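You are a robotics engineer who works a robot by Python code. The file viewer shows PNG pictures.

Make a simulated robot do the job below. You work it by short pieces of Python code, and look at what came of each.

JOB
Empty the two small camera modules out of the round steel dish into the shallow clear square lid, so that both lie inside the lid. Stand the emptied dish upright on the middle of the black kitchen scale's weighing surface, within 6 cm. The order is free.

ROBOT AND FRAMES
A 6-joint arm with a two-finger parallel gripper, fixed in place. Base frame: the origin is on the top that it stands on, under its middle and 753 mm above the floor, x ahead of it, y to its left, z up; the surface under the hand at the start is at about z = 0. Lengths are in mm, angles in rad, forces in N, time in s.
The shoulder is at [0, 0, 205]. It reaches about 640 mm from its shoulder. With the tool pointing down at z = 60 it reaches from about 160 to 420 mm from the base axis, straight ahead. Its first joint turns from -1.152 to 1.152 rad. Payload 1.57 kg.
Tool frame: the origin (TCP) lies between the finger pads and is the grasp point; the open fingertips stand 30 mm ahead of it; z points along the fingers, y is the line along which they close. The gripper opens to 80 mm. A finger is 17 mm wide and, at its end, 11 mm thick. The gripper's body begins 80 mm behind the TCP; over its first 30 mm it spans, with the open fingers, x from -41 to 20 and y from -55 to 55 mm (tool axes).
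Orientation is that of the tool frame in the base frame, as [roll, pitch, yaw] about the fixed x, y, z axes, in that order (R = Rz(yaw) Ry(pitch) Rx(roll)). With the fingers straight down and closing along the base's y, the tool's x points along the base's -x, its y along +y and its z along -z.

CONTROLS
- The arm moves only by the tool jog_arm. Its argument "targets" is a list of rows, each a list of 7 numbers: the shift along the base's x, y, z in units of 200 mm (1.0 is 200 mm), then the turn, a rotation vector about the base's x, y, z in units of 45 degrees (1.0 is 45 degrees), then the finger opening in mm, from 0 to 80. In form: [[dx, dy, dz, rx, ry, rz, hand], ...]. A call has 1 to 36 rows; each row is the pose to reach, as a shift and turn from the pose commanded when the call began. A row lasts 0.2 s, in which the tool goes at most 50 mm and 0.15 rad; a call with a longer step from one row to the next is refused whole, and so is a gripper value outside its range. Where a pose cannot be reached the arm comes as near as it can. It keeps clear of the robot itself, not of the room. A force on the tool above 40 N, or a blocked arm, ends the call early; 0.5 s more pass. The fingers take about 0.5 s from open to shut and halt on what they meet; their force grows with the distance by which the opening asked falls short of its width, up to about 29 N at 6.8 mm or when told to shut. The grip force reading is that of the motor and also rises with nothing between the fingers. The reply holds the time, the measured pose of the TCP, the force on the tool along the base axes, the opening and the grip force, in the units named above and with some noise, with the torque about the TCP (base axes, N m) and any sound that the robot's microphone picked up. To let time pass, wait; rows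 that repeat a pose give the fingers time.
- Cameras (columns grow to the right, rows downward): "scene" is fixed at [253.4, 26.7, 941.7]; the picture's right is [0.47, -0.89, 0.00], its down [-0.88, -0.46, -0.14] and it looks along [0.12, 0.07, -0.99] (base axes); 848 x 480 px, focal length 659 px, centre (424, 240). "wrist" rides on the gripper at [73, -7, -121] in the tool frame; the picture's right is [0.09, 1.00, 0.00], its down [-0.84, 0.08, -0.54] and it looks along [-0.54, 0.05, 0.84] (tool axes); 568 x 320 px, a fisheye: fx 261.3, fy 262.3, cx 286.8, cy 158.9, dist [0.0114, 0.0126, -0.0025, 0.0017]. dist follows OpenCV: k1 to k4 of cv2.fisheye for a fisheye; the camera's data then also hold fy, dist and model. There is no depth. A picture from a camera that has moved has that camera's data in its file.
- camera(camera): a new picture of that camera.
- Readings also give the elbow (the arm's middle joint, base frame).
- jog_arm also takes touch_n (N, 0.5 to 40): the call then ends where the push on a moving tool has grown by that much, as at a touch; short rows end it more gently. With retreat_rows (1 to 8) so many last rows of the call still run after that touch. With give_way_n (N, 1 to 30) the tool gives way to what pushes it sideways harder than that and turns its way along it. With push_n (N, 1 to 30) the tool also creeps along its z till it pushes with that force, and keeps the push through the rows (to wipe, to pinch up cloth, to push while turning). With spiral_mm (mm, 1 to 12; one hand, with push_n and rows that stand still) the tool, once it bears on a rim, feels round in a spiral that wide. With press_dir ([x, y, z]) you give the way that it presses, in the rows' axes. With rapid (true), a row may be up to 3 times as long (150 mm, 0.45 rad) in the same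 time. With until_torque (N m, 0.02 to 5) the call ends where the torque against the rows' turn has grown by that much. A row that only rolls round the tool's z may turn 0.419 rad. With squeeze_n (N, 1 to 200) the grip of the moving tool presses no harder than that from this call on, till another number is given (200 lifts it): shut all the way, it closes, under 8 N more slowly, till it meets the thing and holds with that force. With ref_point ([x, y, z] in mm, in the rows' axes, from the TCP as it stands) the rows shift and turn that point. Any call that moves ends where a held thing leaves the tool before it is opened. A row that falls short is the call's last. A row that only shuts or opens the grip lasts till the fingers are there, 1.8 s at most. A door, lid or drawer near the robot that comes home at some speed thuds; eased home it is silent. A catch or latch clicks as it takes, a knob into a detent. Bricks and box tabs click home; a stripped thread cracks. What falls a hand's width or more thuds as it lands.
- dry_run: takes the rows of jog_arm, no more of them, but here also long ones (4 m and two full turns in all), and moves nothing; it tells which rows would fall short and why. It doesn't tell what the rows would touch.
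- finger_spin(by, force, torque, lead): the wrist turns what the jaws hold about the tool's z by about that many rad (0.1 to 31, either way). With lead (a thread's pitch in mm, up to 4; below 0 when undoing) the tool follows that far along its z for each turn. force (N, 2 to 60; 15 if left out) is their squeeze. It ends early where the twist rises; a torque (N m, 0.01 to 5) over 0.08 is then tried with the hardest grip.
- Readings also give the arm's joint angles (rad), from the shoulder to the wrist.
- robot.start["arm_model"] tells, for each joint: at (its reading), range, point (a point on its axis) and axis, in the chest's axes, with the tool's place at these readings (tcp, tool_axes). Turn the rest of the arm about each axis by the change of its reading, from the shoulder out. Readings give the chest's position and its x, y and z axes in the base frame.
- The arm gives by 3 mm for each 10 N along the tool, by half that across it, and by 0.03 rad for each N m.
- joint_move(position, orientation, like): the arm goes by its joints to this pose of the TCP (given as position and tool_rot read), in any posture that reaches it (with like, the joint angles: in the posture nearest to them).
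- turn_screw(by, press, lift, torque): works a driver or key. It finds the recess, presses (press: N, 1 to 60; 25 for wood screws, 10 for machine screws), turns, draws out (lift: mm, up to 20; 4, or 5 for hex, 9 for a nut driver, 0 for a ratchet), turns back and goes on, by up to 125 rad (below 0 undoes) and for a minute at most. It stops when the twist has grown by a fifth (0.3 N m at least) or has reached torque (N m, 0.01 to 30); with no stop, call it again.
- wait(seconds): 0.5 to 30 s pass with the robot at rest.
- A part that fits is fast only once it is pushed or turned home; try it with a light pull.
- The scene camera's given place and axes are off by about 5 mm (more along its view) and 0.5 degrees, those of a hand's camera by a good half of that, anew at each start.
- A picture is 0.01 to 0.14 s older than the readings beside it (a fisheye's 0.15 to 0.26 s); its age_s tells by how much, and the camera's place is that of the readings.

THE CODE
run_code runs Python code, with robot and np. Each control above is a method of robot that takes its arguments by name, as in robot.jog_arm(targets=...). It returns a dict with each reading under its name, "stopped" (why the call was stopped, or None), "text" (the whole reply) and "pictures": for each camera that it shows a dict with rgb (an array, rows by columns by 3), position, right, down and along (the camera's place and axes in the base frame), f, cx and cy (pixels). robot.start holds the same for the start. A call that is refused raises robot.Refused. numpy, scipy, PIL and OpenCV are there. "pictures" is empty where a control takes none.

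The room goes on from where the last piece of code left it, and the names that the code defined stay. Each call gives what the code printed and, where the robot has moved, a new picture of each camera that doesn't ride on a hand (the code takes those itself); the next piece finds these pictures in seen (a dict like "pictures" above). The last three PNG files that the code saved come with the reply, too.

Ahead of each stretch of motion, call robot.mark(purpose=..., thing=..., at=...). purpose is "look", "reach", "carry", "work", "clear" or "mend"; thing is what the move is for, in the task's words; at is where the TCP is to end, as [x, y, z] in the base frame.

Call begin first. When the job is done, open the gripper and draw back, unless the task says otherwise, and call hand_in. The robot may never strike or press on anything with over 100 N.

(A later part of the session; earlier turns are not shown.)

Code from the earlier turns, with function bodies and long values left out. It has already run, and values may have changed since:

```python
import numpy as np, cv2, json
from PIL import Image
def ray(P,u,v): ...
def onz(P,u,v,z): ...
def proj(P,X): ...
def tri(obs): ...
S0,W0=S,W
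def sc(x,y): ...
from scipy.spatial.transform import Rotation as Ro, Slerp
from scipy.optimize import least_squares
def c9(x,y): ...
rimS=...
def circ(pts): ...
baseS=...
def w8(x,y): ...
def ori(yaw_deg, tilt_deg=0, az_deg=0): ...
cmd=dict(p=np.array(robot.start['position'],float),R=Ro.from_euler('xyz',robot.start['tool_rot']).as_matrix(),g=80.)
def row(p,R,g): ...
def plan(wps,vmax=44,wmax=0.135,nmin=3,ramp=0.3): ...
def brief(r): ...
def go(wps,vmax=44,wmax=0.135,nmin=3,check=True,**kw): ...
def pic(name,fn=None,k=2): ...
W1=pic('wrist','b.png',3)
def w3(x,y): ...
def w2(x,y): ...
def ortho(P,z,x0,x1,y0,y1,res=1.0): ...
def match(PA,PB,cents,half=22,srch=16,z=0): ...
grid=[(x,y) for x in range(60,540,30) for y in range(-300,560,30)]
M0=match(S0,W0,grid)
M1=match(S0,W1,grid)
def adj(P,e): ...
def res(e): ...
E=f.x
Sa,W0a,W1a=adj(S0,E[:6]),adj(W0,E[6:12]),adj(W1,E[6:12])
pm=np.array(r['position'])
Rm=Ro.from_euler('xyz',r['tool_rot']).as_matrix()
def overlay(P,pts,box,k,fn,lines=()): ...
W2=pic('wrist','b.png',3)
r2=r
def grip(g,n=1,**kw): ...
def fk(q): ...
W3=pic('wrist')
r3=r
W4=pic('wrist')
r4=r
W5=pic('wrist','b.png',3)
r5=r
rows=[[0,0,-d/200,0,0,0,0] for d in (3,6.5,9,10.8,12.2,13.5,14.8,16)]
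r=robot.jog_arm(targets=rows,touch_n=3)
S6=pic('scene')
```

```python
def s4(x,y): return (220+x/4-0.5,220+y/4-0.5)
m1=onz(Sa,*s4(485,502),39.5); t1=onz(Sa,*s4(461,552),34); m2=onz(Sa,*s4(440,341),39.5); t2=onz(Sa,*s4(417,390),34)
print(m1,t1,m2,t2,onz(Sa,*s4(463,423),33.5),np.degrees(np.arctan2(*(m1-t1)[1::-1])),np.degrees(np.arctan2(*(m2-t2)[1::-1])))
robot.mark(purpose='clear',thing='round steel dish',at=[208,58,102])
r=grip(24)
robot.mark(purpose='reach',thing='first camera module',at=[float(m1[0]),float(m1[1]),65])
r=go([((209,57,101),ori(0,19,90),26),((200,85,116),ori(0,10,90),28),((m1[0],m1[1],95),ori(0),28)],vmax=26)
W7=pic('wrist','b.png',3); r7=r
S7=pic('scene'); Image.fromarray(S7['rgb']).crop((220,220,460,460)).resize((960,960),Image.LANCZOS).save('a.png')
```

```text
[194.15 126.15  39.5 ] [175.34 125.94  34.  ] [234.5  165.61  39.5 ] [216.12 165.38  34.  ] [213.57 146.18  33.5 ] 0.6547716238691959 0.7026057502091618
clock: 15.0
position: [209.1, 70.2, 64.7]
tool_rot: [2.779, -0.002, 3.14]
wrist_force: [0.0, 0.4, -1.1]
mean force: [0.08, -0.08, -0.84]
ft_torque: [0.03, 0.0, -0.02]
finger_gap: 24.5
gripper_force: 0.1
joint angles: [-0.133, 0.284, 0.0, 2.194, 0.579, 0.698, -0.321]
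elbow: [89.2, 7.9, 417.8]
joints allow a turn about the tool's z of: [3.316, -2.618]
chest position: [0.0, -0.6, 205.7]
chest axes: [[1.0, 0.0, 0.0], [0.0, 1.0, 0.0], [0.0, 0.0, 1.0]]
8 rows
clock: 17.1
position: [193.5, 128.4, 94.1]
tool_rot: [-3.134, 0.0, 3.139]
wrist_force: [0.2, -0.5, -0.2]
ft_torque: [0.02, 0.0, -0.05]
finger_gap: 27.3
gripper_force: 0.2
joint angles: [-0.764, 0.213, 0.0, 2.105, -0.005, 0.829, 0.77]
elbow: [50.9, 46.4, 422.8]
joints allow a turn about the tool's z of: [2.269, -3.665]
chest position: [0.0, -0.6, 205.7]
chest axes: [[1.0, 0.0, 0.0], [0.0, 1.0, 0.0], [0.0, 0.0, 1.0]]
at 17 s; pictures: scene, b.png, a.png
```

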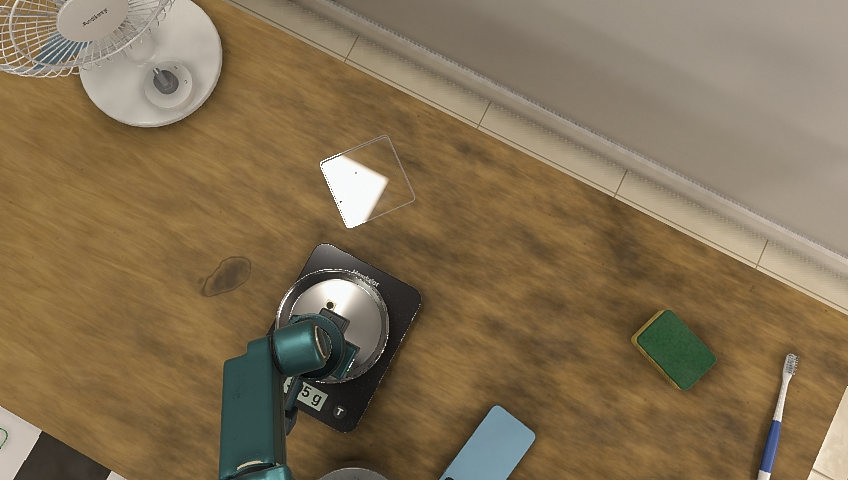

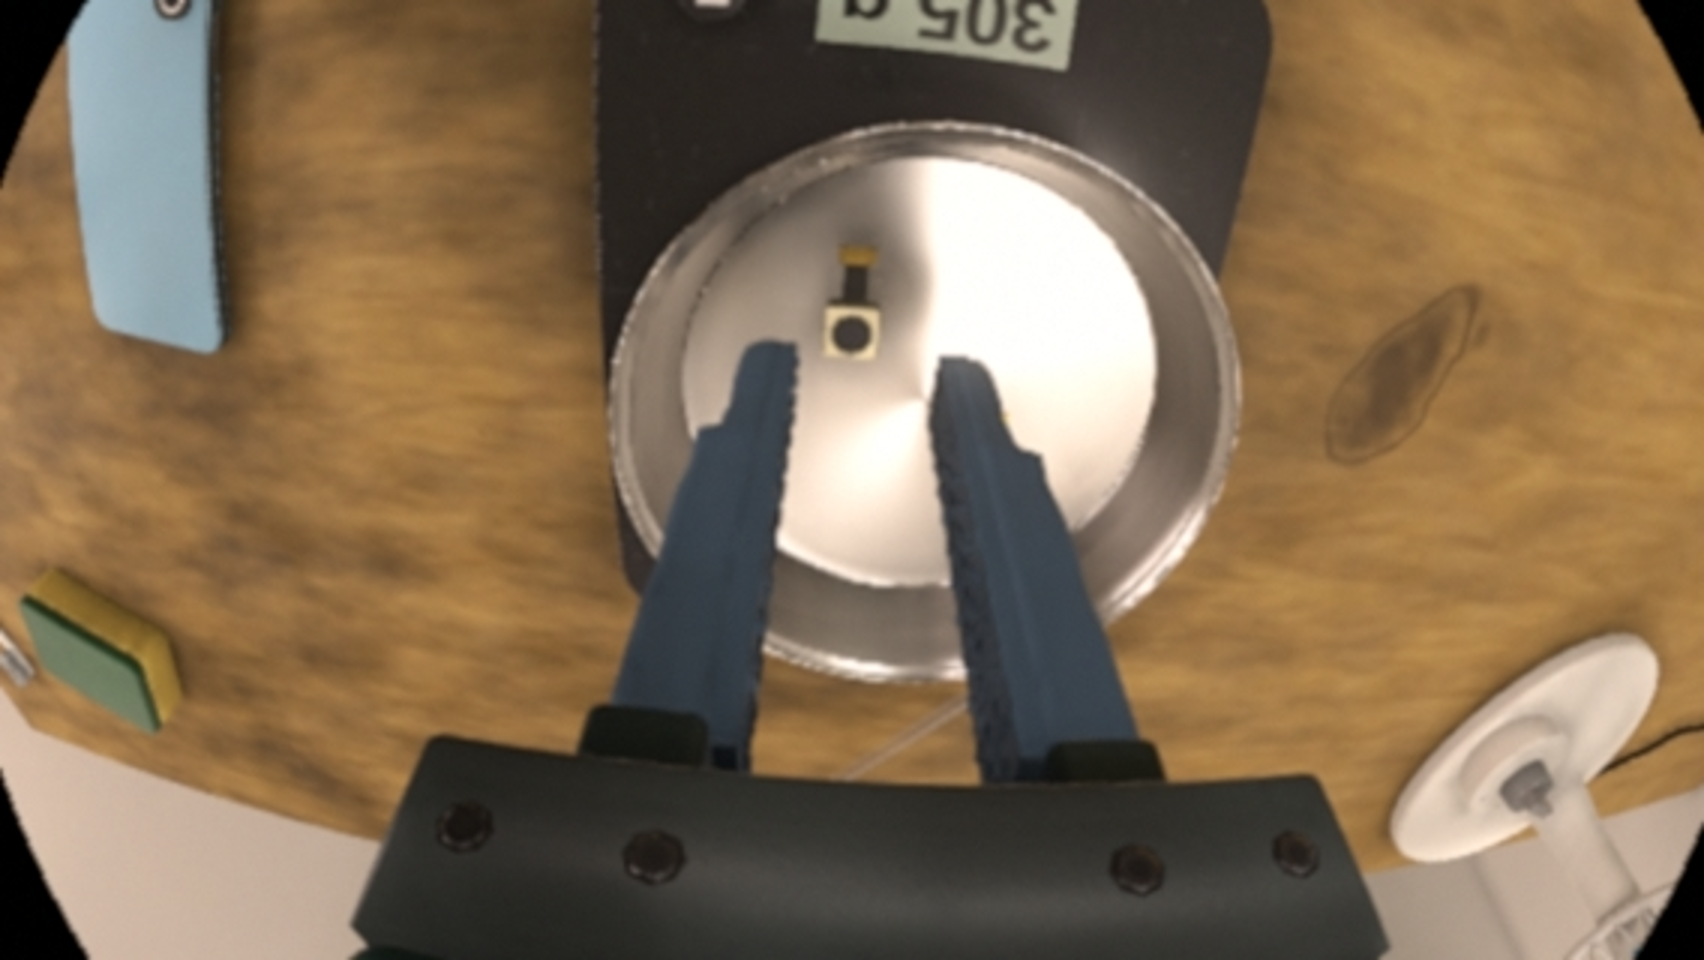

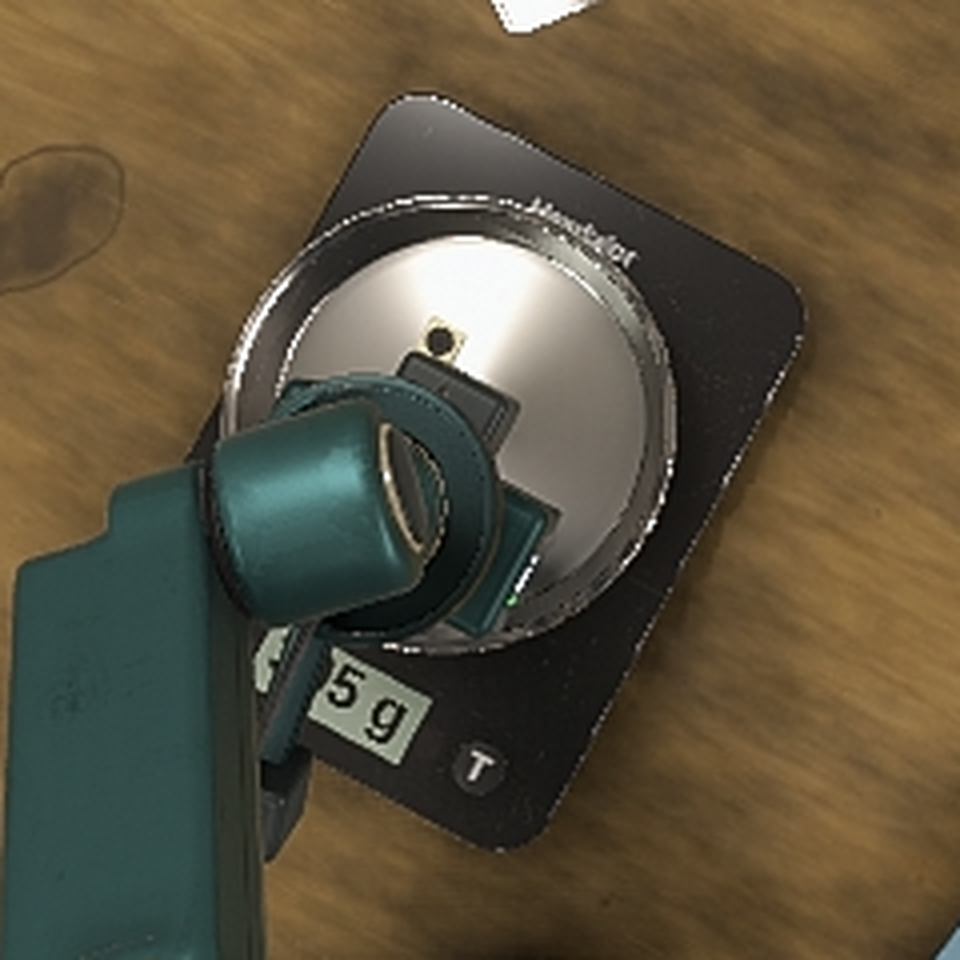

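```python
M7=match(S0,W7,grid); M3=match(S0,W3,grid); M5=match(S0,W5,grid); print(len(M7),len(M3),len(M5))
sets=[(W0,M0),(W1,M1),(W7,M7),(W3,M3),(W5,M5)]
def pose(r): return np.array(r['position'],float),Ro.from_euler('xyz',r['tool_rot']).as_matrix()
def f8(x,y): return np.array([200+x/8-0.5,90+y/8-0.5])
tips=[((8.5,-1),f8(452,192)),((8.5,1),f8(978,237)),((-8.5,1),f8(947,412))]
def res2(e):
    Sx=adj(S0,e[:6]); r=[]
    for k,(Wk,M) in enumerate(sets):
        Wx=adj(Wk,e[6:12]+e[14+6*k:20+6*k])
        for a,b,_ in M: r+=list((onz(Sx,*a,e[12])-onz(Wx,*b,e[12]))[:2]/0.8)
        r+=list(e[14+6*k:17+6*k]/0.7)+list(e[17+6*k:20+6*k]/0.12)
    Wx=adj(W1,e[6:12])
    for (x,sg),uv in tips: r+=list((proj(Wx,pm+Rm@[x,sg*(19.45+e[13]),30])-uv)/0.7)
    return np.r_[r,e[:3]/[4,4,8],e[3:6]/0.4,e[6:9]/2.5,e[9:12]/0.25,e[12]/1.0,e[13]/1]
f=least_squares(res2,np.r_[E,0,np.zeros(30)],loss='soft_l1'); E2=f.x; print(E2[:14]); print(E2[14:].reshape(-1,6))
for EE in (E,E2):
    Wa=adj(W7,EE[6:12]); Sx=adj(S0,EE[:6])
    print('m1',tri([(Wa,*w3(851,334)),(Sx,*s4(485,502))]),'t1',tri([(Wa,*w3(859,256)),(Sx,*s4(461,552))]))
    print([onz(Wa,*w3(*p),38.5) for p in [(826,305),(880,308),(878,361),(823,357),(851,334)]])
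    rim7=[w3(*p) for p in [(608,410),(630,315),(700,215),(800,152),(930,120),(1060,142),(1160,205),(1222,290),(1242,390),(1225,485),(1170,570),(900,682),(800,664),(640,520)]]
    fl7=[w3(*p) for p in [(683,380),(710,285),(780,202),(930,157),(1040,183),(1120,255),(1157,360),(1135,455),(1080,527),(900,587),(800,560)]]
    for z in (58,60,62): print('rim',z,circ([onz(Wa,*p,z) for p in rim7]))
    for z in (31,33,35): print('floor',z,circ([onz(Wa,*p,z) for p in fl7]))
    print('rimS',circ([onz(Sx,*p,42) for p in rimS]),circ([onz(Sx,*p,14) for p in baseS]))
```

```text
130 9 86
[ 3.56 -4.78  3.36  0.23 -0.29  0.6  -0.27  1.42  2.64 -0.12  0.03  0.55
  1.24  1.05]
[[-0.63 -0.62 -0.71  0.15  0.04 -0.09]
 [ 0.23 -0.29 -0.    0.17 -0.04 -0.03]
 [-0.45  0.63  0.05 -0.05  0.14  0.2 ]
 [-0.13 -0.15 -0.13  0.02 -0.05 -0.04]
 [ 0.23 -0.52  1.3  -0.21 -0.12  0.11]]
m1 (array([193.57, 126.18,  33.03]), [0.6794256246952789, 0.6794256246952508]) t1 (array([174.72, 126.16,  28.15]), [0.4055123454552954, 0.4055123454553452])
[array([184.3 , 118.85,  38.5 ]), array([183.9 , 131.66,  38.5 ]), array([197.68, 132.58,  38.5 ]), array([197.84, 119.1 ,  38.5 ]), array([191.19, 125.39,  38.5 ])]
rim 58 (array([212.07, 146.97]), np.float64(76.24388462925315), np.float64(0.4912323959620266))
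rim 60 (array([210.88, 146.64]), np.float64(75.26670704232858), np.float64(0.48493652987860736))
rim 62 (array([209.7 , 146.32]), np.float64(74.28952945540348), np.float64(0.478640663795187))
floor 31 (array([211.31, 146.28]), np.float64(63.45235193147175), np.float64(0.2866597966563508))
floor 33 (array([210.3 , 146.01]), np.float64(62.75906995056851), np.float64(0.28352774456337715))
floor 35 (array([209.3 , 145.74]), np.float64(62.06578796966556), np.float64(0.280395692470407))
rimS (array([490.11,   6.57]), np.float64(75.64267356164831), np.float64(0.3508907888416585)) (array([490.5 ,   6.43]), np.float64(62.8472328023717), np.float64(0.4675836026866989))
m1 (array([195.21, 126.07,  36.18]), [0.06350937447040385, 0.06350937447036348]) t1 (array([176.49, 126.17,  31.8 ]), [0.24329655107173254, 0.2432965510717585])
[array([187.28, 119.46,  38.5 ]), array([186.99, 132.3 ,  38.5 ]), array([200.82, 133.11,  38.5 ]), array([200.86, 119.6 ,  38.5 ]), array([194.25, 125.96,  38.5 ])]
rim 58 (array([215.47, 147.45]), np.float64(76.56969338742392), np.float64(0.49434290970782674))
rim 60 (array([214.27, 147.13]), np.float64(75.59020945603497), np.float64(0.4880192467122814))
rim 62 (array([213.07, 146.81]), np.float64(74.6107255246457), np.float64(0.48169558371672777))
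floor 31 (array([214.69, 146.77]), np.float64(63.68782703027159), np.float64(0.29776466801339013))
floor 33 (array([213.68, 146.51]), np.float64(62.99310257251516), np.float64(0.29451656853865227))
floor 35 (array([212.66, 146.24]), np.float64(62.298378114758655), np.float64(0.2912684690638998))
rimS (array([490.7 ,   4.08]), np.float64(75.66246781857117), np.float64(0.3658069461977246)) (array([491.09,   4.02]), np.float64(62.86551426742171), np.float64(0.47519045173126656))
at 17 s; pictures: none, as the robot has not moved
```

```python
EW=E2[6:12]; Sb=adj(S0,E2[:6])
r=go([((194.7,125.0,65.3),ori(0.7),24)],vmax=10,touch_n=2.5)
W8=pic('wrist'); r8=r
def closeup(P,r,fn='b.png'):
    p,R=pose(r); g=r['finger_gap']/2+1
    pts=[(p+R@[x,s*g,30],(255,0,0)) for s in (-1,1) for x in (-8.5,0,8.5)]+[(p+R@[0,0,25.5],(0,255,0))]
    overlay(adj(P,EW),pts,(190,0,390,180),6,fn)
closeup(W8,r)
S8=pic('scene'); Image.fromarray(S8['rgb']).crop((220,220,460,460)).resize((720,720),Image.LANCZOS).save('a.png')
```

```text
6 rows
clock: 19.1
position: [194.0, 127.4, 65.8]
tool_rot: [-3.136, 0.0, -3.136]
wrist_force: [-0.6, 0.1, -1.1]
ft_torque: [-0.03, -0.02, -0.01]
finger_gap: 24.5
gripper_force: 0.0
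joint angles: [-0.754, 0.3, 0.0, 2.159, -0.005, 0.688, 0.75]
elbow: [64.9, 62.4, 416.8]
joints allow a turn about the tool's z of: [2.269, -3.665]
chest position: [0.0, -0.6, 205.7]
chest axes: [[1.0, 0.0, 0.0], [0.0, 1.0, 0.0], [0.0, 0.0, 1.0]]
at 19 s; pictures: scene, b.png, a.png
```

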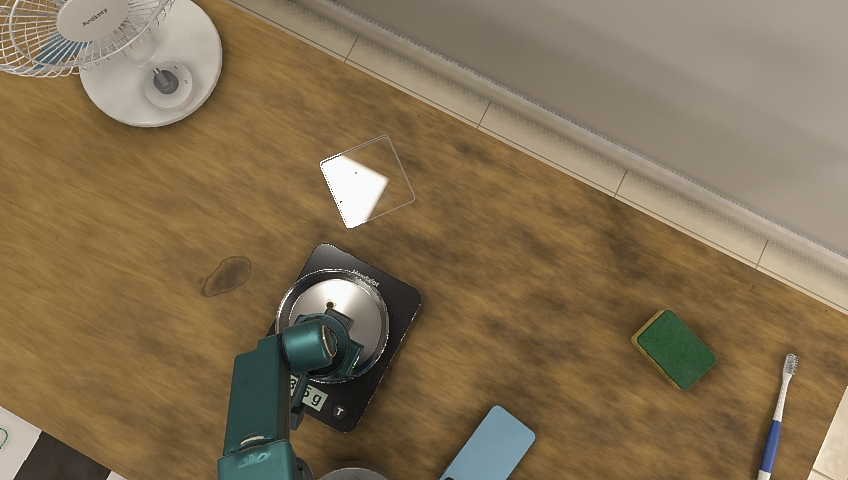

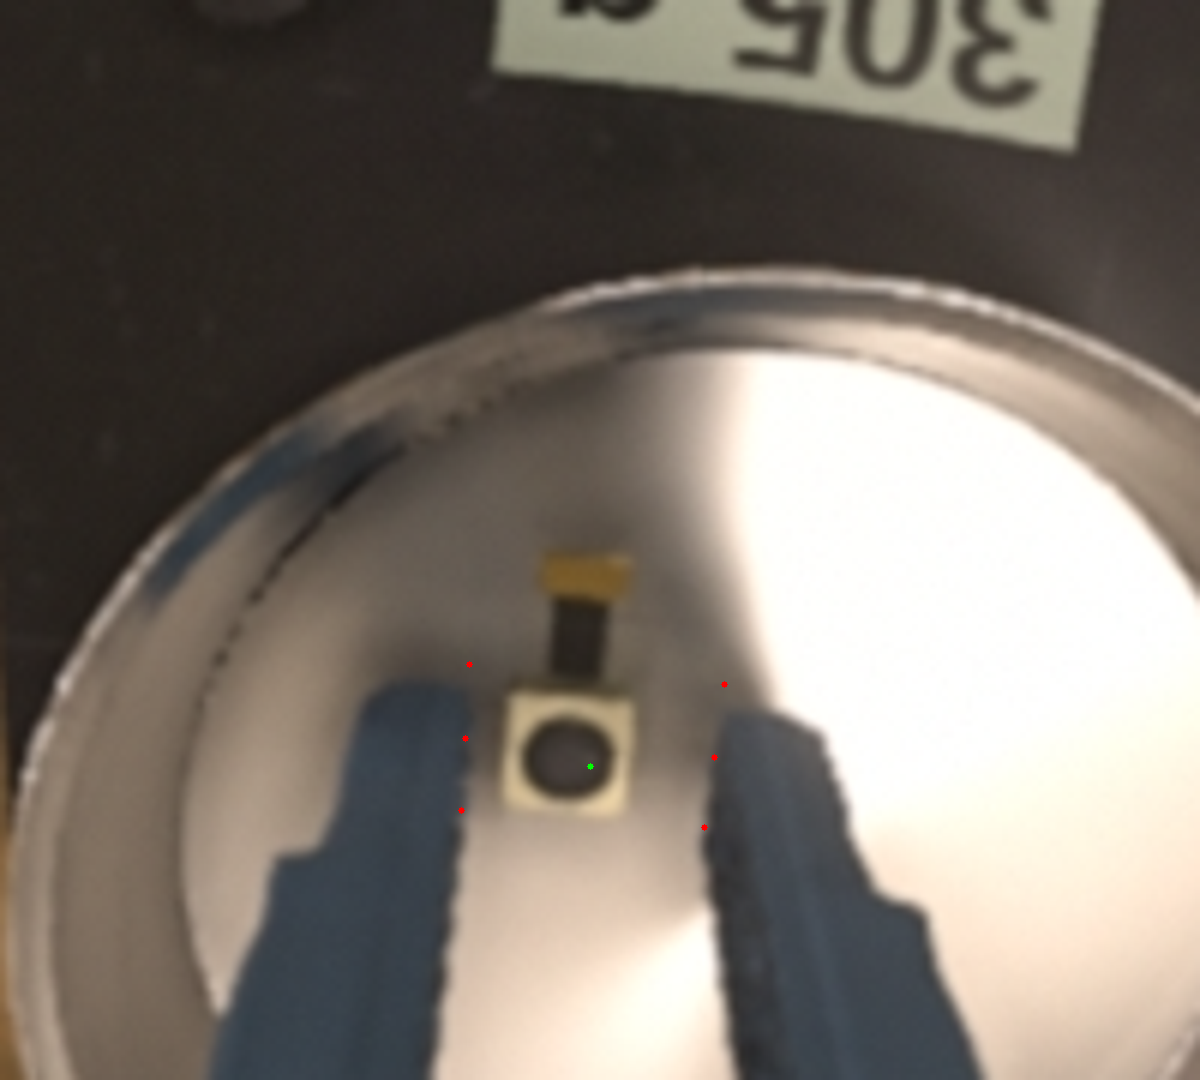

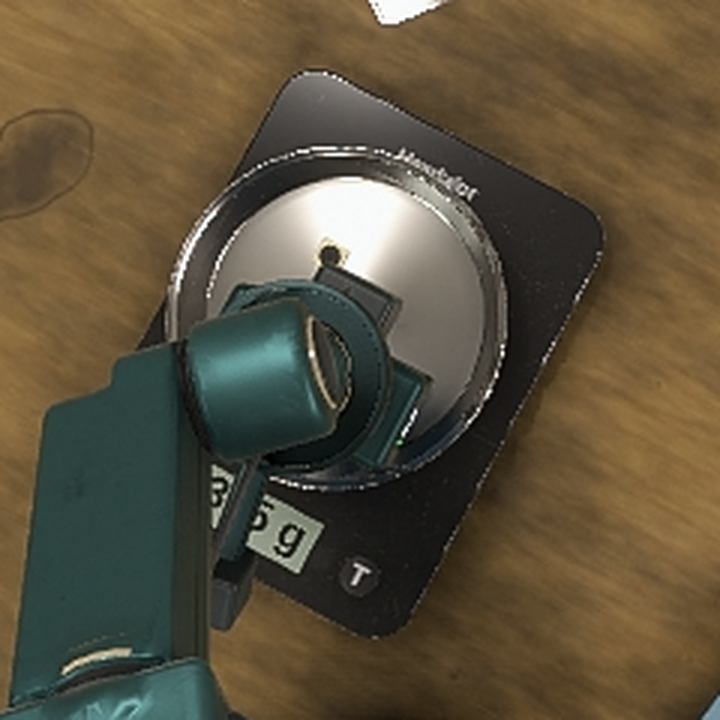

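```python
def mount(P,r):
    p,R=pose(r); C=np.array([P['right'],P['down'],P['along']]).T
    return R.T@(P['position']-p),R.T@C
for P,rr_ in [(W0,robot.start),(W2,r2),(W3,r3),(W4,r4),(W5,r5),(W7,r7),(W8,r8)]: print(mount(P,rr_)[0],np.round(mount(P,rr_)[1][:,2],4).tolist())
print(Rm.T@(W1['position']-pm))
ms=[mount(P,rr_) for P,rr_ in [(W0,robot.start),(W3,r3),(W4,r4),(W5,r5),(W7,r7)]]
mp=np.mean([m[0] for m in ms],0); mR=Ro.from_matrix([m[1] for m in ms]).mean().as_matrix()
def tcp_of(P):
    C=np.array([P['right'],P['down'],P['along']]).T; R=C@mR.T; return P['position']-R@mp,R
print(tcp_of(W8)[0],tcp_of(W1)[0])
W8=pic('wrist'); print(tcp_of(W8)[0])
def c6(x,y): return (190+x/6-0.5,y/6-0.5)
Wa=adj(W8,EW)
print(tri([(Wa,*c6(568,757)),(Sb,*s4(485,502))]),tri([(Wa,*c6(586,574)),(Sb,*s4(461,552))]),onz(Wa,*c6(568,757),38.5))
print([(proj(adj(W1,EW),pm+Rm@[x,sg*(20.5),30])-uv) for (x,sg),uv in tips])
```

```text
[  71.05   -3.75 -121.37] [-0.5404, 0.0481, 0.84]
[  72.9    -6.96 -120.58] [-0.5397, 0.0517, 0.8402]
[  73.     -7.01 -120.6 ] [-0.5401, 0.0519, 0.84]
[  75.26   -7.4  -122.44] [-0.5405, 0.0505, 0.8398]
[  72.89   -4.61 -122.09] [-0.5408, 0.0478, 0.8398]
[  74.28   -7.02 -121.65] [-0.5392, 0.0528, 0.8405]
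[  73.14   -7.67 -121.86] [-0.5383, 0.0512, 0.8413]
[  75.97   -8.1  -120.75]
[193.88 125.82  65.86] [396.48  -0.48 123.71]
[193.88 125.82  65.86]
(array([195.17, 125.55,  36.39]), [0.5556013924759188, 0.5556013924759439]) (array([176.35, 125.57,  31.58]), [0.3879888818437416, 0.38798888184371344]) [194.05 124.93  38.5 ]
[array([0.31, 0.3 ]), array([ 0.  , -0.32]), array([0.05, 1.34])]
at 19 s; pictures: none, as the robot has not moved
```

```python
def closeup(P,r,fn='b.png'):
    Image.fromarray(P['rgb']).crop((190,0,390,180)).resize((1200,1080),Image.BICUBIC).save(fn)
r=go([(cmd['p']+[0,-1.5,-2.6],ori(0.7),24)],vmax=2,nmin=2,touch_n=2)
r=grip(0,n=2,squeeze_n=10)
W9=pic('wrist'); r9=r; closeup(W9,r); print(tcp_of(W9)[0])
```

```text
2 rows
clock: 19.9
position: [193.6, 126.0, 63.5]
tool_rot: [-3.136, -0.002, -3.135]
wrist_force: [0.8, 0.2, -0.3]
ft_torque: [0.01, 0.01, 0.0]
finger_gap: 24.5
gripper_force: 0.0
joint angles: [-0.752, 0.304, 0.0, 2.168, -0.005, 0.675, 0.747]
elbow: [65.7, 62.6, 414.8]
joints allow a turn about the tool's z of: [2.269, -3.665]
chest position: [0.0, -0.6, 205.7]
chest axes: [[1.0, 0.0, 0.0], [0.0, 1.0, 0.0], [0.0, 0.0, 1.0]]
clock: 21.4
position: [193.6, 125.9, 63.4]
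tool_rot: [-3.136, -0.002, -3.136]
wrist_force: [-0.1, -0.6, -0.5]
mean force: [0.1, -0.43, -0.13]
ft_torque: [-0.01, 0.0, -0.02]
finger_gap: 12.4
gripper_force: 10.0
joint angles: [-0.75, 0.304, 0.0, 2.168, -0.005, 0.674, 0.747]
elbow: [65.7, 62.6, 414.8]
joints allow a turn about the tool's z of: [2.269, -3.665]
chest position: [0.0, -0.6, 205.7]
chest axes: [[1.0, 0.0, 0.0], [0.0, 1.0, 0.0], [0.0, 0.0, 1.0]]
[194.91 125.51  62.43]
at 21 s; pictures: scene, b.png
```

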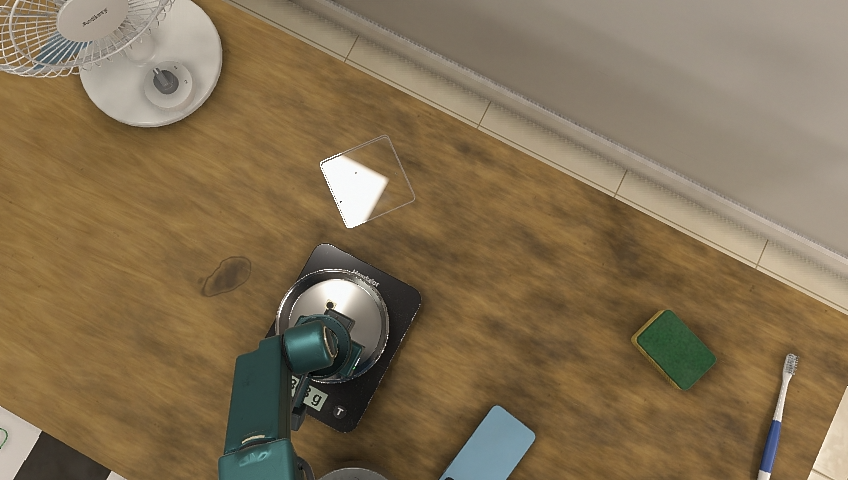

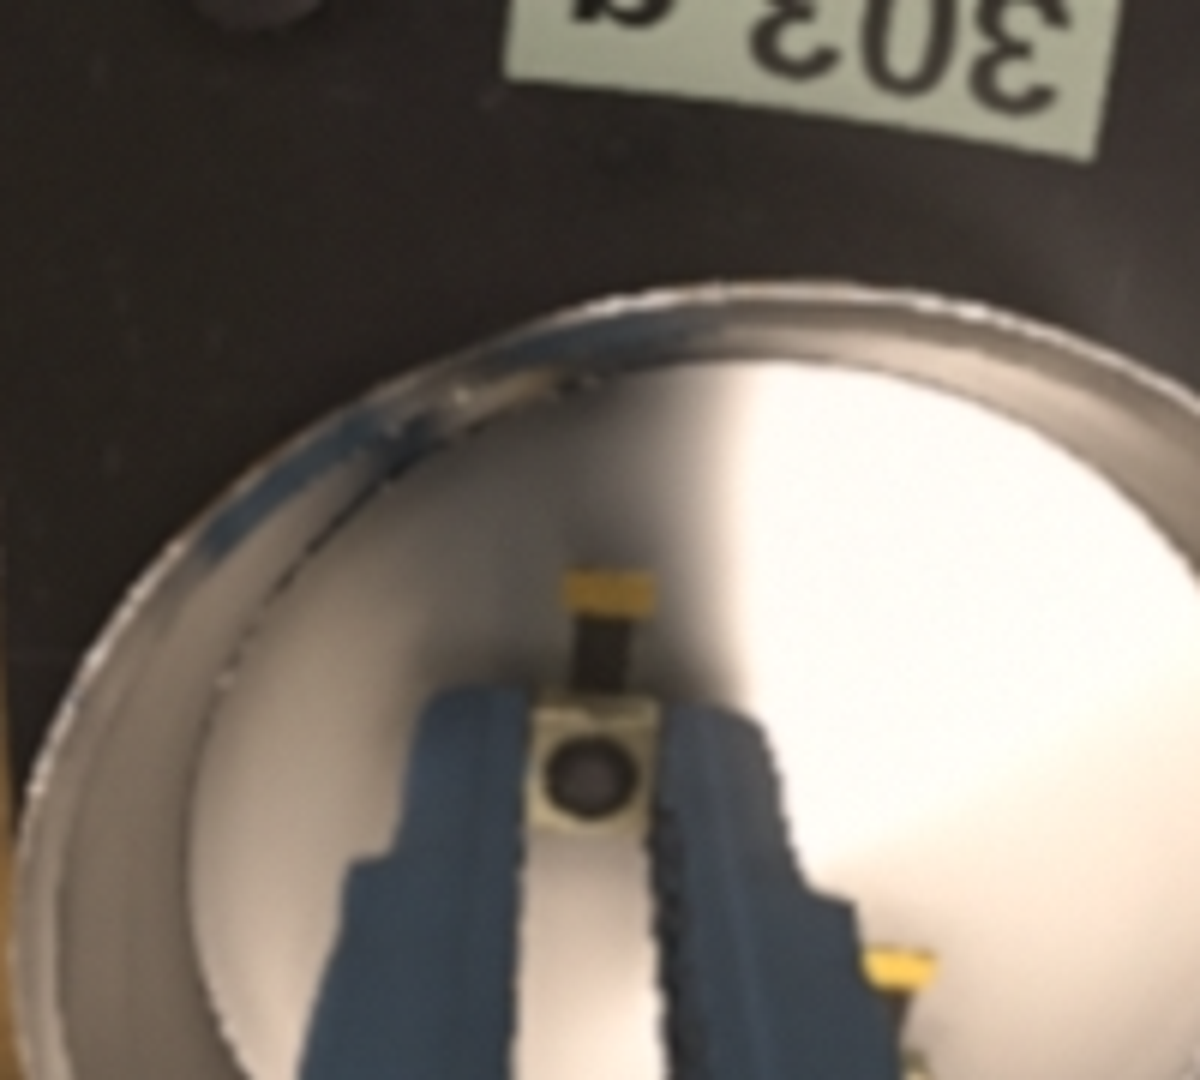

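```python
def place_pose(xy,tilt,h):
    az=np.degrees(np.arctan2(xy[1],xy[0])); R=ori(az,tilt,az)
    return np.array([xy[0],xy[1],h])-R[:,2]*31,R
for t in (9,10,11,12,13):
    p,R=place_pose((403,226),t,6); p2,_=place_pose((403,226),t,25)
    print(t,p,robot.dry_run(targets=[row(p2,R,0),row(p,R,0)])['text'])
p,R=place_pose((403,226),13,24)
pf,_=place_pose((403,226),13,6.5)
robot.mark(purpose='carry',thing='first camera module',at=[float(v) for v in pf])
r=go([((200,128,106),ori(2),0),((300,175,112),ori(16,6,29),0),(p,R,0)],vmax=34)
W10=pic('wrist','b.png',3); r10=r; print(tcp_of(W10)[0])
```

```text
9 [398.77 223.63  36.62] every row is in reach
10 [398.3  223.37  36.53] every row is in reach
11 [397.84 223.11  36.43] every row is in reach
12 [397.38 222.85  36.32] every row is in reach
13 [396.92 222.59  36.21] every row is in reach
13 rows
clock: 24.5
position: [397.5, 223.9, 54.1]
tool_rot: [3.141, 0.225, -2.631]
wrist_force: [-0.3, 0.1, 0.0]
ft_torque: [0.0, 0.04, -0.02]
finger_gap: 12.4
gripper_force: 10.3
joint angles: [-0.614, 1.105, 0.0, 0.71, -0.026, 1.103, 0.113]
elbow: [172.0, 124.6, 283.5]
joints allow a turn about the tool's z of: [2.793, -3.142]
chest position: [0.0, -0.6, 205.7]
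chest axes: [[1.0, 0.0, 0.0], [0.0, 1.0, 0.0], [0.0, 0.0, 1.0]]
[397.45 224.57  54.52]
at 25 s; pictures: scene, b.png
```

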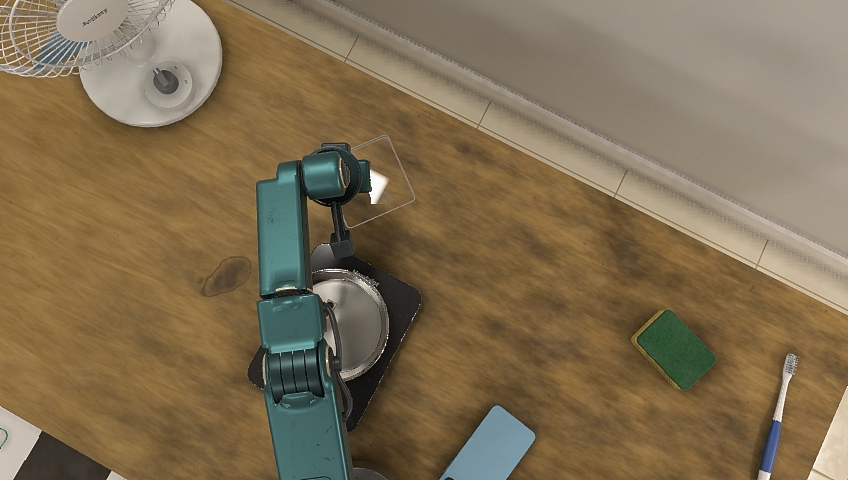

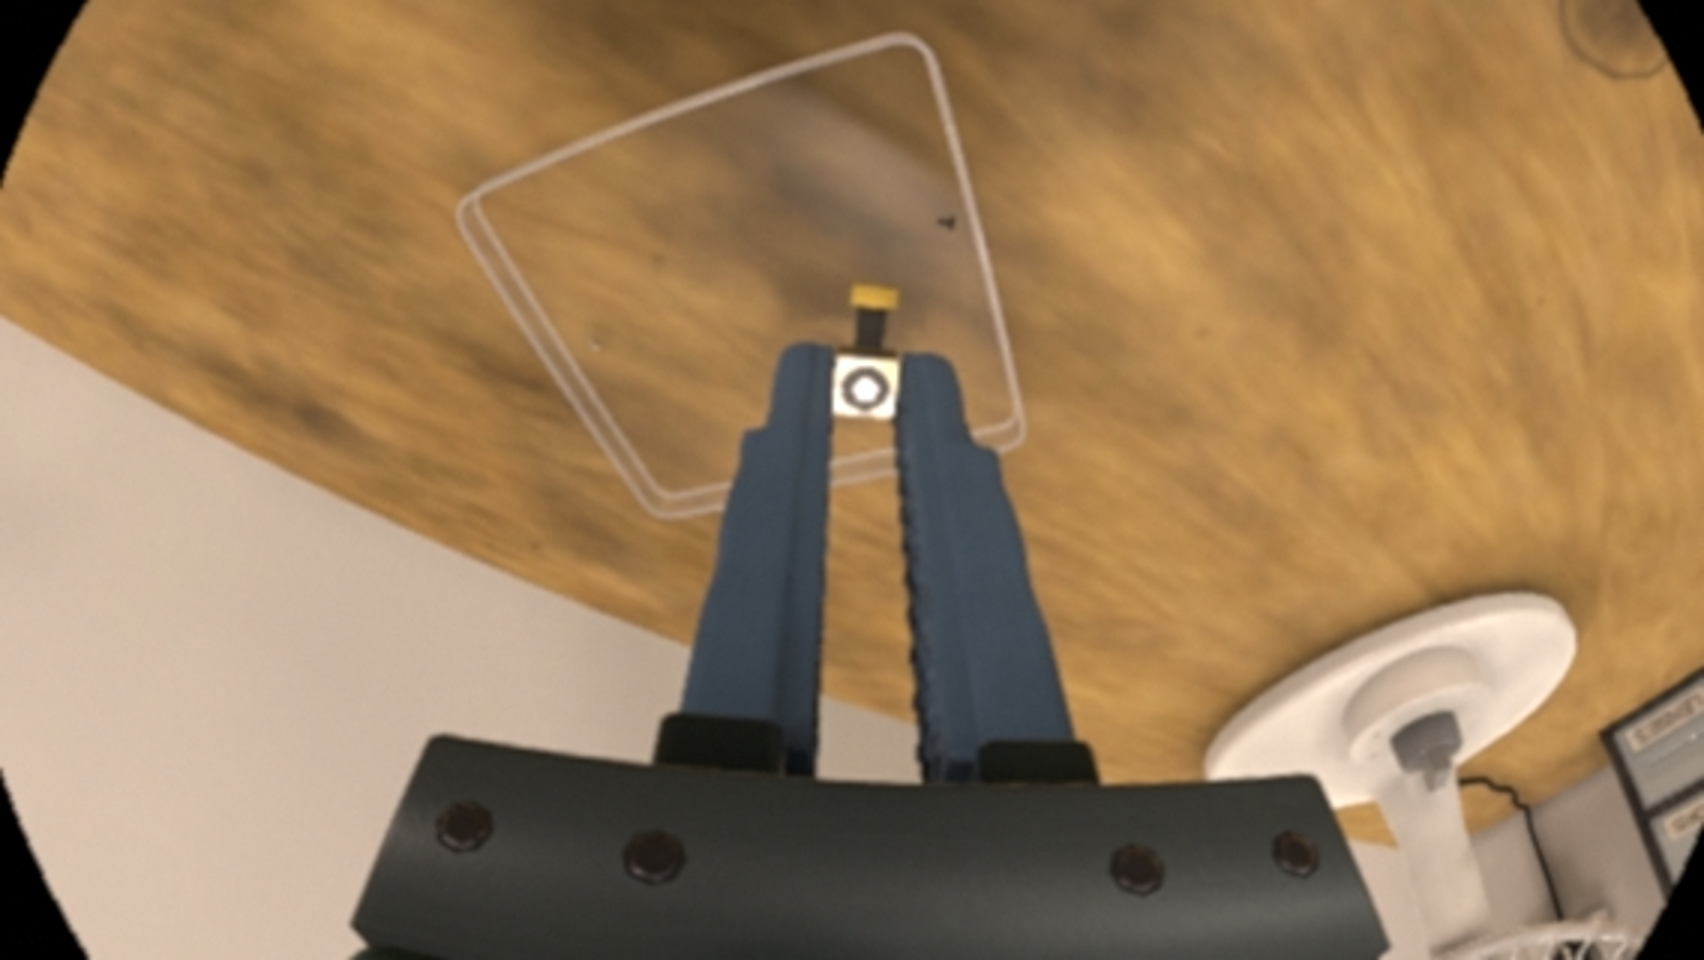

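```python
Wa=adj(W10,E[6:12])
print([onz(Wa,*w3(*q),8) for q in [(915,30),(455,208),(660,522),(1028,443)]],onz(Wa,*w3(948,221),1))
p,R=place_pose((403,223),10,4.3)
r=go([(p,R,0)],vmax=6,touch_n=1.8)
W11=pic('wrist'); r11=r; closeup(W11,r); print(tcp_of(W11)[0])
```

```text
[array([339.51, 196.1 ,   8.  ]), array([422.84, 132.28,   8.  ]), array([490.36, 216.  ,   8.  ]), array([405.08, 281.62,   8.  ])] [370.5  228.14   1.  ]
6 rows
clock: 26.6
position: [397.9, 222.6, 36.7]
tool_rot: [-3.141, 0.176, -2.64]
wrist_force: [-0.3, 0.4, 1.1]
ft_torque: [-0.01, 0.01, -0.03]
finger_gap: 12.4
gripper_force: 9.8
joint angles: [-0.607, 1.232, 0.0, 0.524, -0.019, 1.211, 0.112]
elbow: [184.4, 125.3, 258.6]
joints allow a turn about the tool's z of: [2.793, -2.967]
chest position: [0.0, -0.6, 205.7]
chest axes: [[1.0, 0.0, 0.0], [0.0, 1.0, 0.0], [0.0, 0.0, 1.0]]
stopped in row 6: the force on the tool changed by as much as was asked; the commanded pose now lies on the row's line, as far along as the tool got
[397.98 223.01  35.62]
at 27 s; pictures: scene, b.png
```

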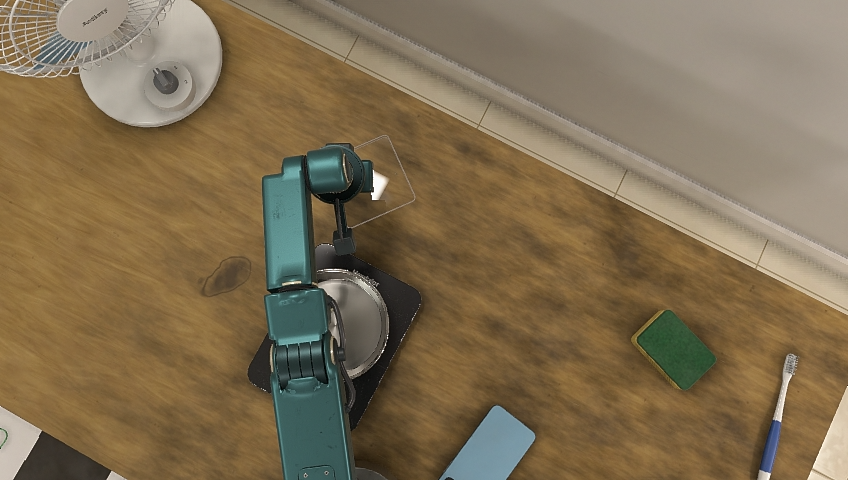

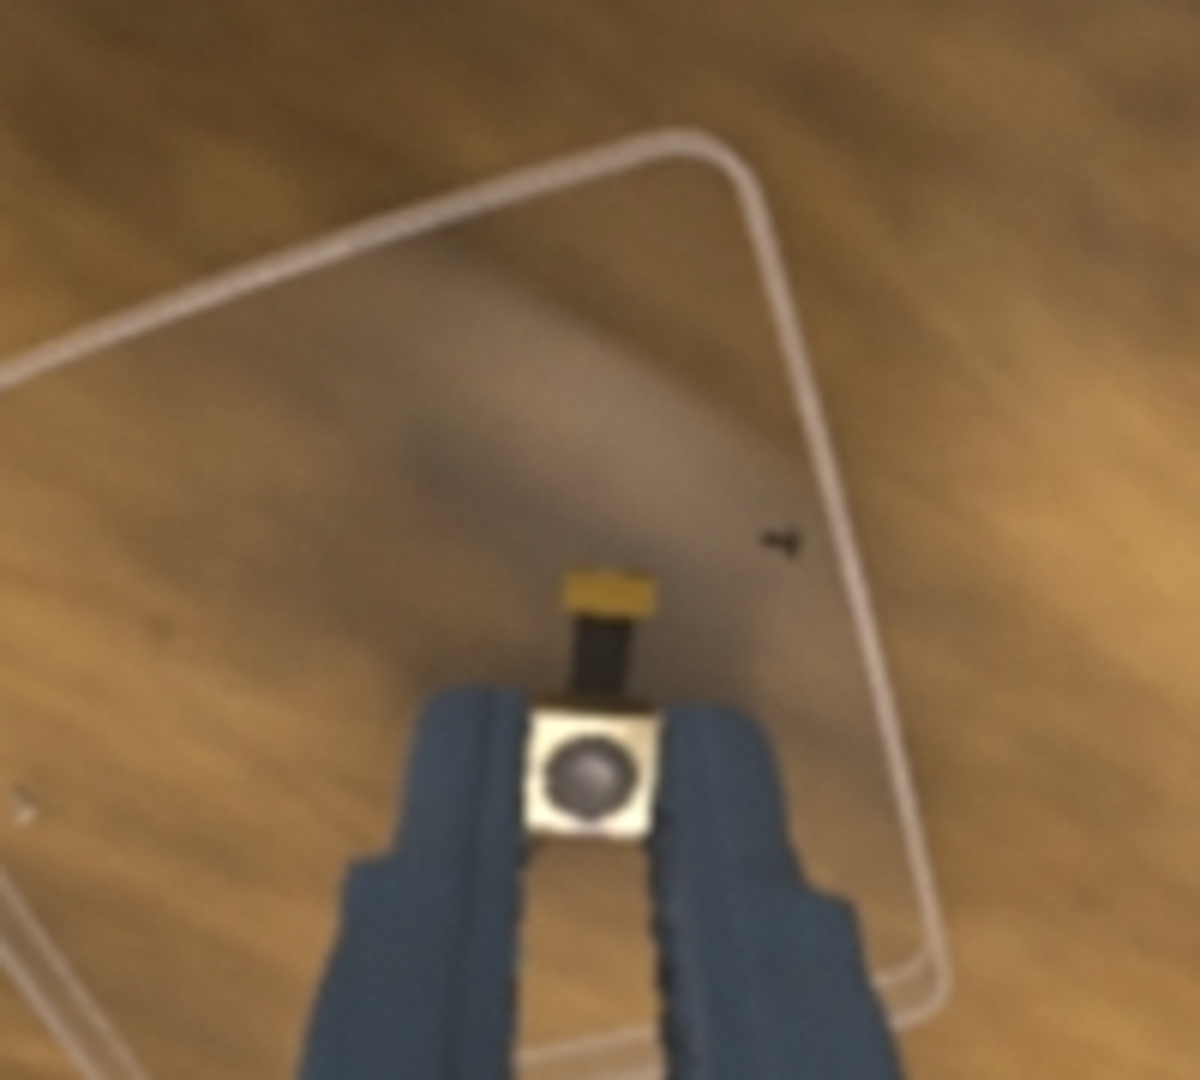

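```python
cmd['p']=np.array([p[0],p[1],36.0]); cmd['R']=R
print(onz(Sa,*sc(279,314),2),onz(Sa,*sc(479,317),2),onz(Sa,*sc(204,458),2))
robot.mark(purpose='clear',thing='first camera module',at=[388,217,75])
r=grip(24,n=2)
W12=pic('wrist'); closeup(W12,r,'c.png')
robot.mark(purpose='reach',thing='second camera module',at=[235,165.5,63])
r=go([((388,217,72),ori(28,11,29),24),((305,188,112),ori(14,5,30),24),((238,166.5,102),ori(1.5),24),((235,165.5,80),ori(0.7),24)],vmax=36)
W13=pic('wrist'); r13=r; closeup(W13,r); print(tcp_of(W13)[0])
```

```text
[419.53 230.51   2.  ] [445.69 178.38   2.  ] [371.86 229.4    2.  ]
clock: 27.3
position: [397.8, 222.6, 36.6]
tool_rot: [-3.141, 0.176, -2.64]
wrist_force: [0.5, 0.0, -0.3]
mean force: [-0.05, -0.01, 0.2]
ft_torque: [-0.01, 0.02, 0.03]
finger_gap: 24.7
gripper_force: 0.1
joint angles: [-0.607, 1.232, 0.0, 0.524, -0.019, 1.211, 0.112]
elbow: [184.4, 125.3, 258.6]
joints allow a turn about the tool's z of: [2.793, -2.967]
chest position: [0.0, -0.6, 205.7]
chest axes: [[1.0, 0.0, 0.0], [0.0, 1.0, 0.0], [0.0, 0.0, 1.0]]
11 rows
clock: 30.0
position: [233.9, 170.8, 81.3]
tool_rot: [-3.14, 0.006, -3.128]
wrist_force: [0.3, -0.6, -0.1]
ft_torque: [-0.01, 0.0, 0.0]
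finger_gap: 24.7
gripper_force: 0.0
joint angles: [-0.771, 0.456, 0.0, 1.794, -0.007, 0.89, 0.763]
elbow: [85.8, 85.1, 398.0]
joints allow a turn about the tool's z of: [2.269, -3.665]
chest position: [0.0, -0.6, 205.7]
chest axes: [[1.0, 0.0, 0.0], [0.0, 1.0, 0.0], [0.0, 0.0, 1.0]]
[234.82 170.51  82.14]
at 30 s; pictures: scene, c.png, b.png
```

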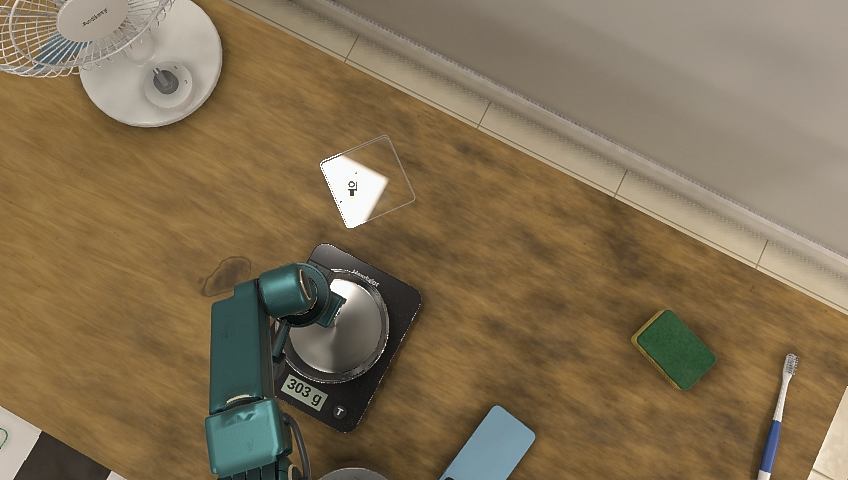

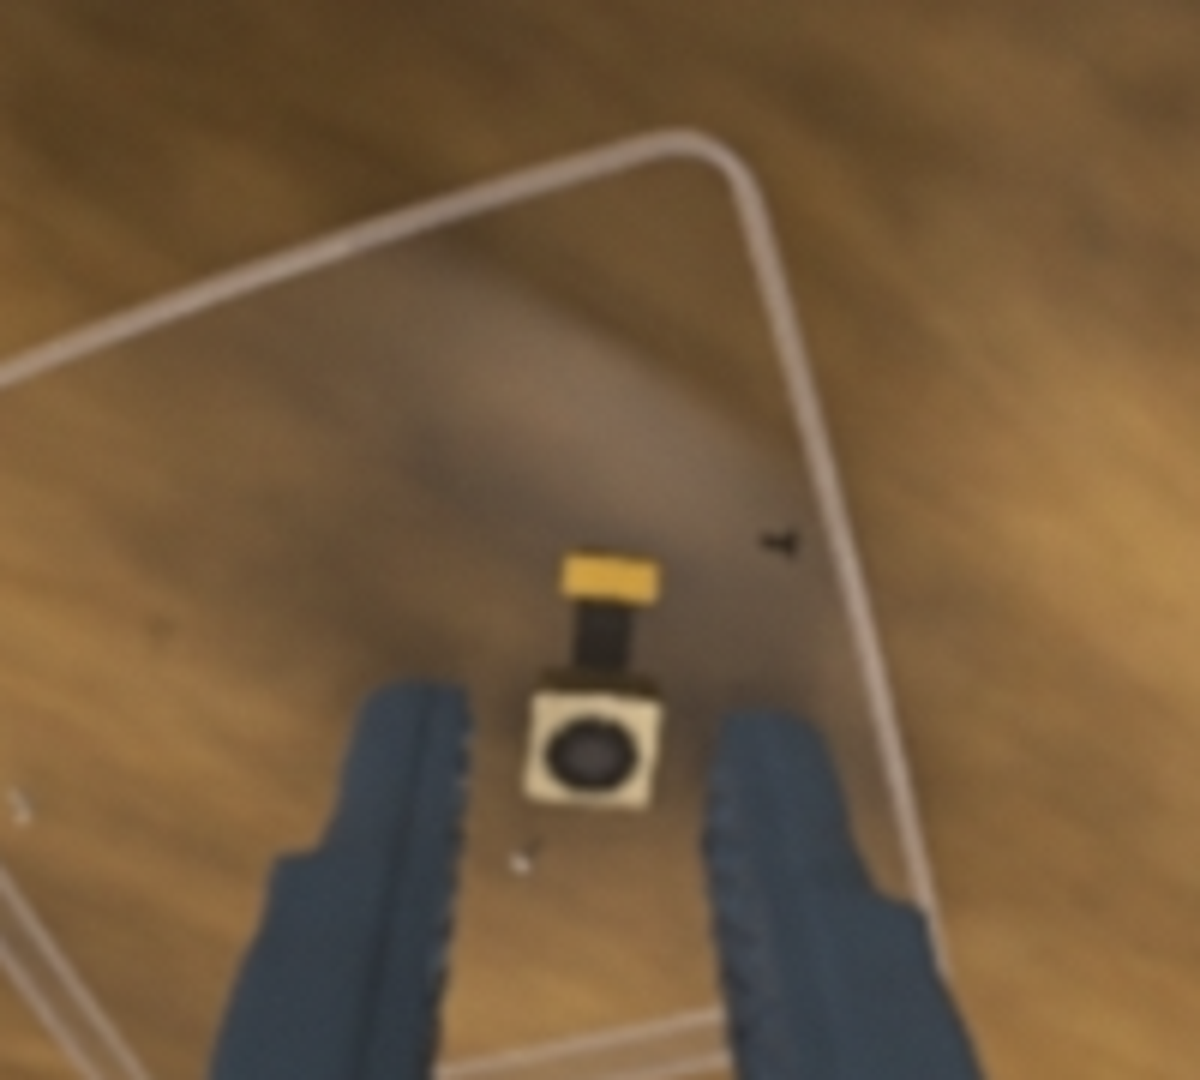

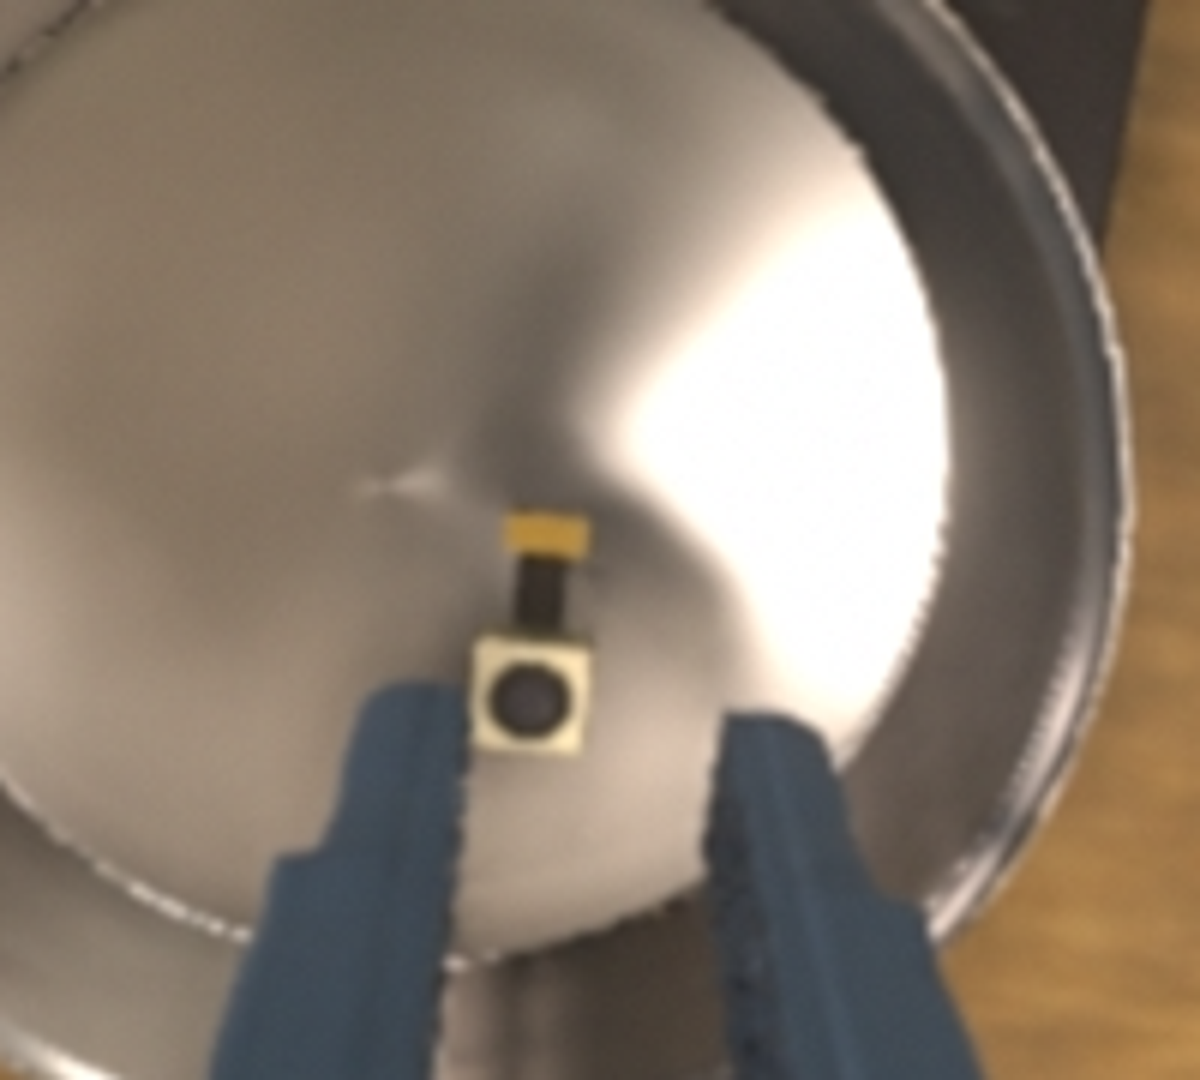

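```python
ref=onz(adj(W9,EW),*c6(591,776),38)-tcp_of(W9)[0]
mm=onz(adj(W13,EW),*c6(530,700),38)
d=(mm-ref)-tcp_of(W13)[0]; print(ref,mm,d)
d[2]=63.3-r13['position'][2]-0.5
assert np.linalg.norm(d[:2])<9
r=go([(cmd['p']+[d[0]*.85,d[1]*.85,d[2]*0.5],ori(0.5),24),(cmd['p']+d,ori(0.4),24)],vmax=6,touch_n=2)
W14=pic('wrist'); closeup(W14,r,'c.png'); print(tcp_of(W14)[0])
if r['position'][2]<65:
    r=grip(0,n=2,squeeze_n=10)
    W15=pic('wrist'); closeup(W15,r); print(tcp_of(W15)[0])
```

```text
[  0.69   1.53 -24.43] [236.65 165.32  38.  ] [  1.13  -6.72 -19.7 ]
6 rows
clock: 31.7
position: [236.5, 160.5, 62.0]
tool_rot: [-3.138, 0.007, -3.137]
wrist_force: [0.3, 0.9, 0.2]
ft_torque: [0.02, 0.01, 0.02]
finger_gap: 24.7
gripper_force: 0.0
joint angles: [-0.744, 0.489, 0.0, 1.855, -0.007, 0.794, 0.744]
elbow: [95.0, 85.1, 394.1]
joints allow a turn about the tool's z of: [2.269, -3.665]
chest position: [0.0, -0.6, 205.7]
chest axes: [[1.0, 0.0, 0.0], [0.0, 1.0, 0.0], [0.0, 0.0, 1.0]]
[236.   161.3   62.04]
clock: 33.0
position: [236.4, 160.6, 62.0]
tool_rot: [-3.138, 0.007, -3.137]
wrist_force: [-0.1, 0.0, 0.7]
mean force: [-0.01, 0.02, -0.1]
ft_torque: [-0.01, 0.01, -0.03]
finger_gap: 12.3
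gripper_force: 8.7
joint angles: [-0.744, 0.489, 0.0, 1.855, -0.007, 0.794, 0.744]
elbow: [95.0, 85.1, 394.1]
joints allow a turn about the tool's z of: [2.269, -3.665]
chest position: [0.0, -0.6, 205.7]
chest axes: [[1.0, 0.0, 0.0], [0.0, 1.0, 0.0], [0.0, 0.0, 1.0]]
[235.88 161.38  62.03]
at 33 s; pictures: scene, c.png, b.png
```

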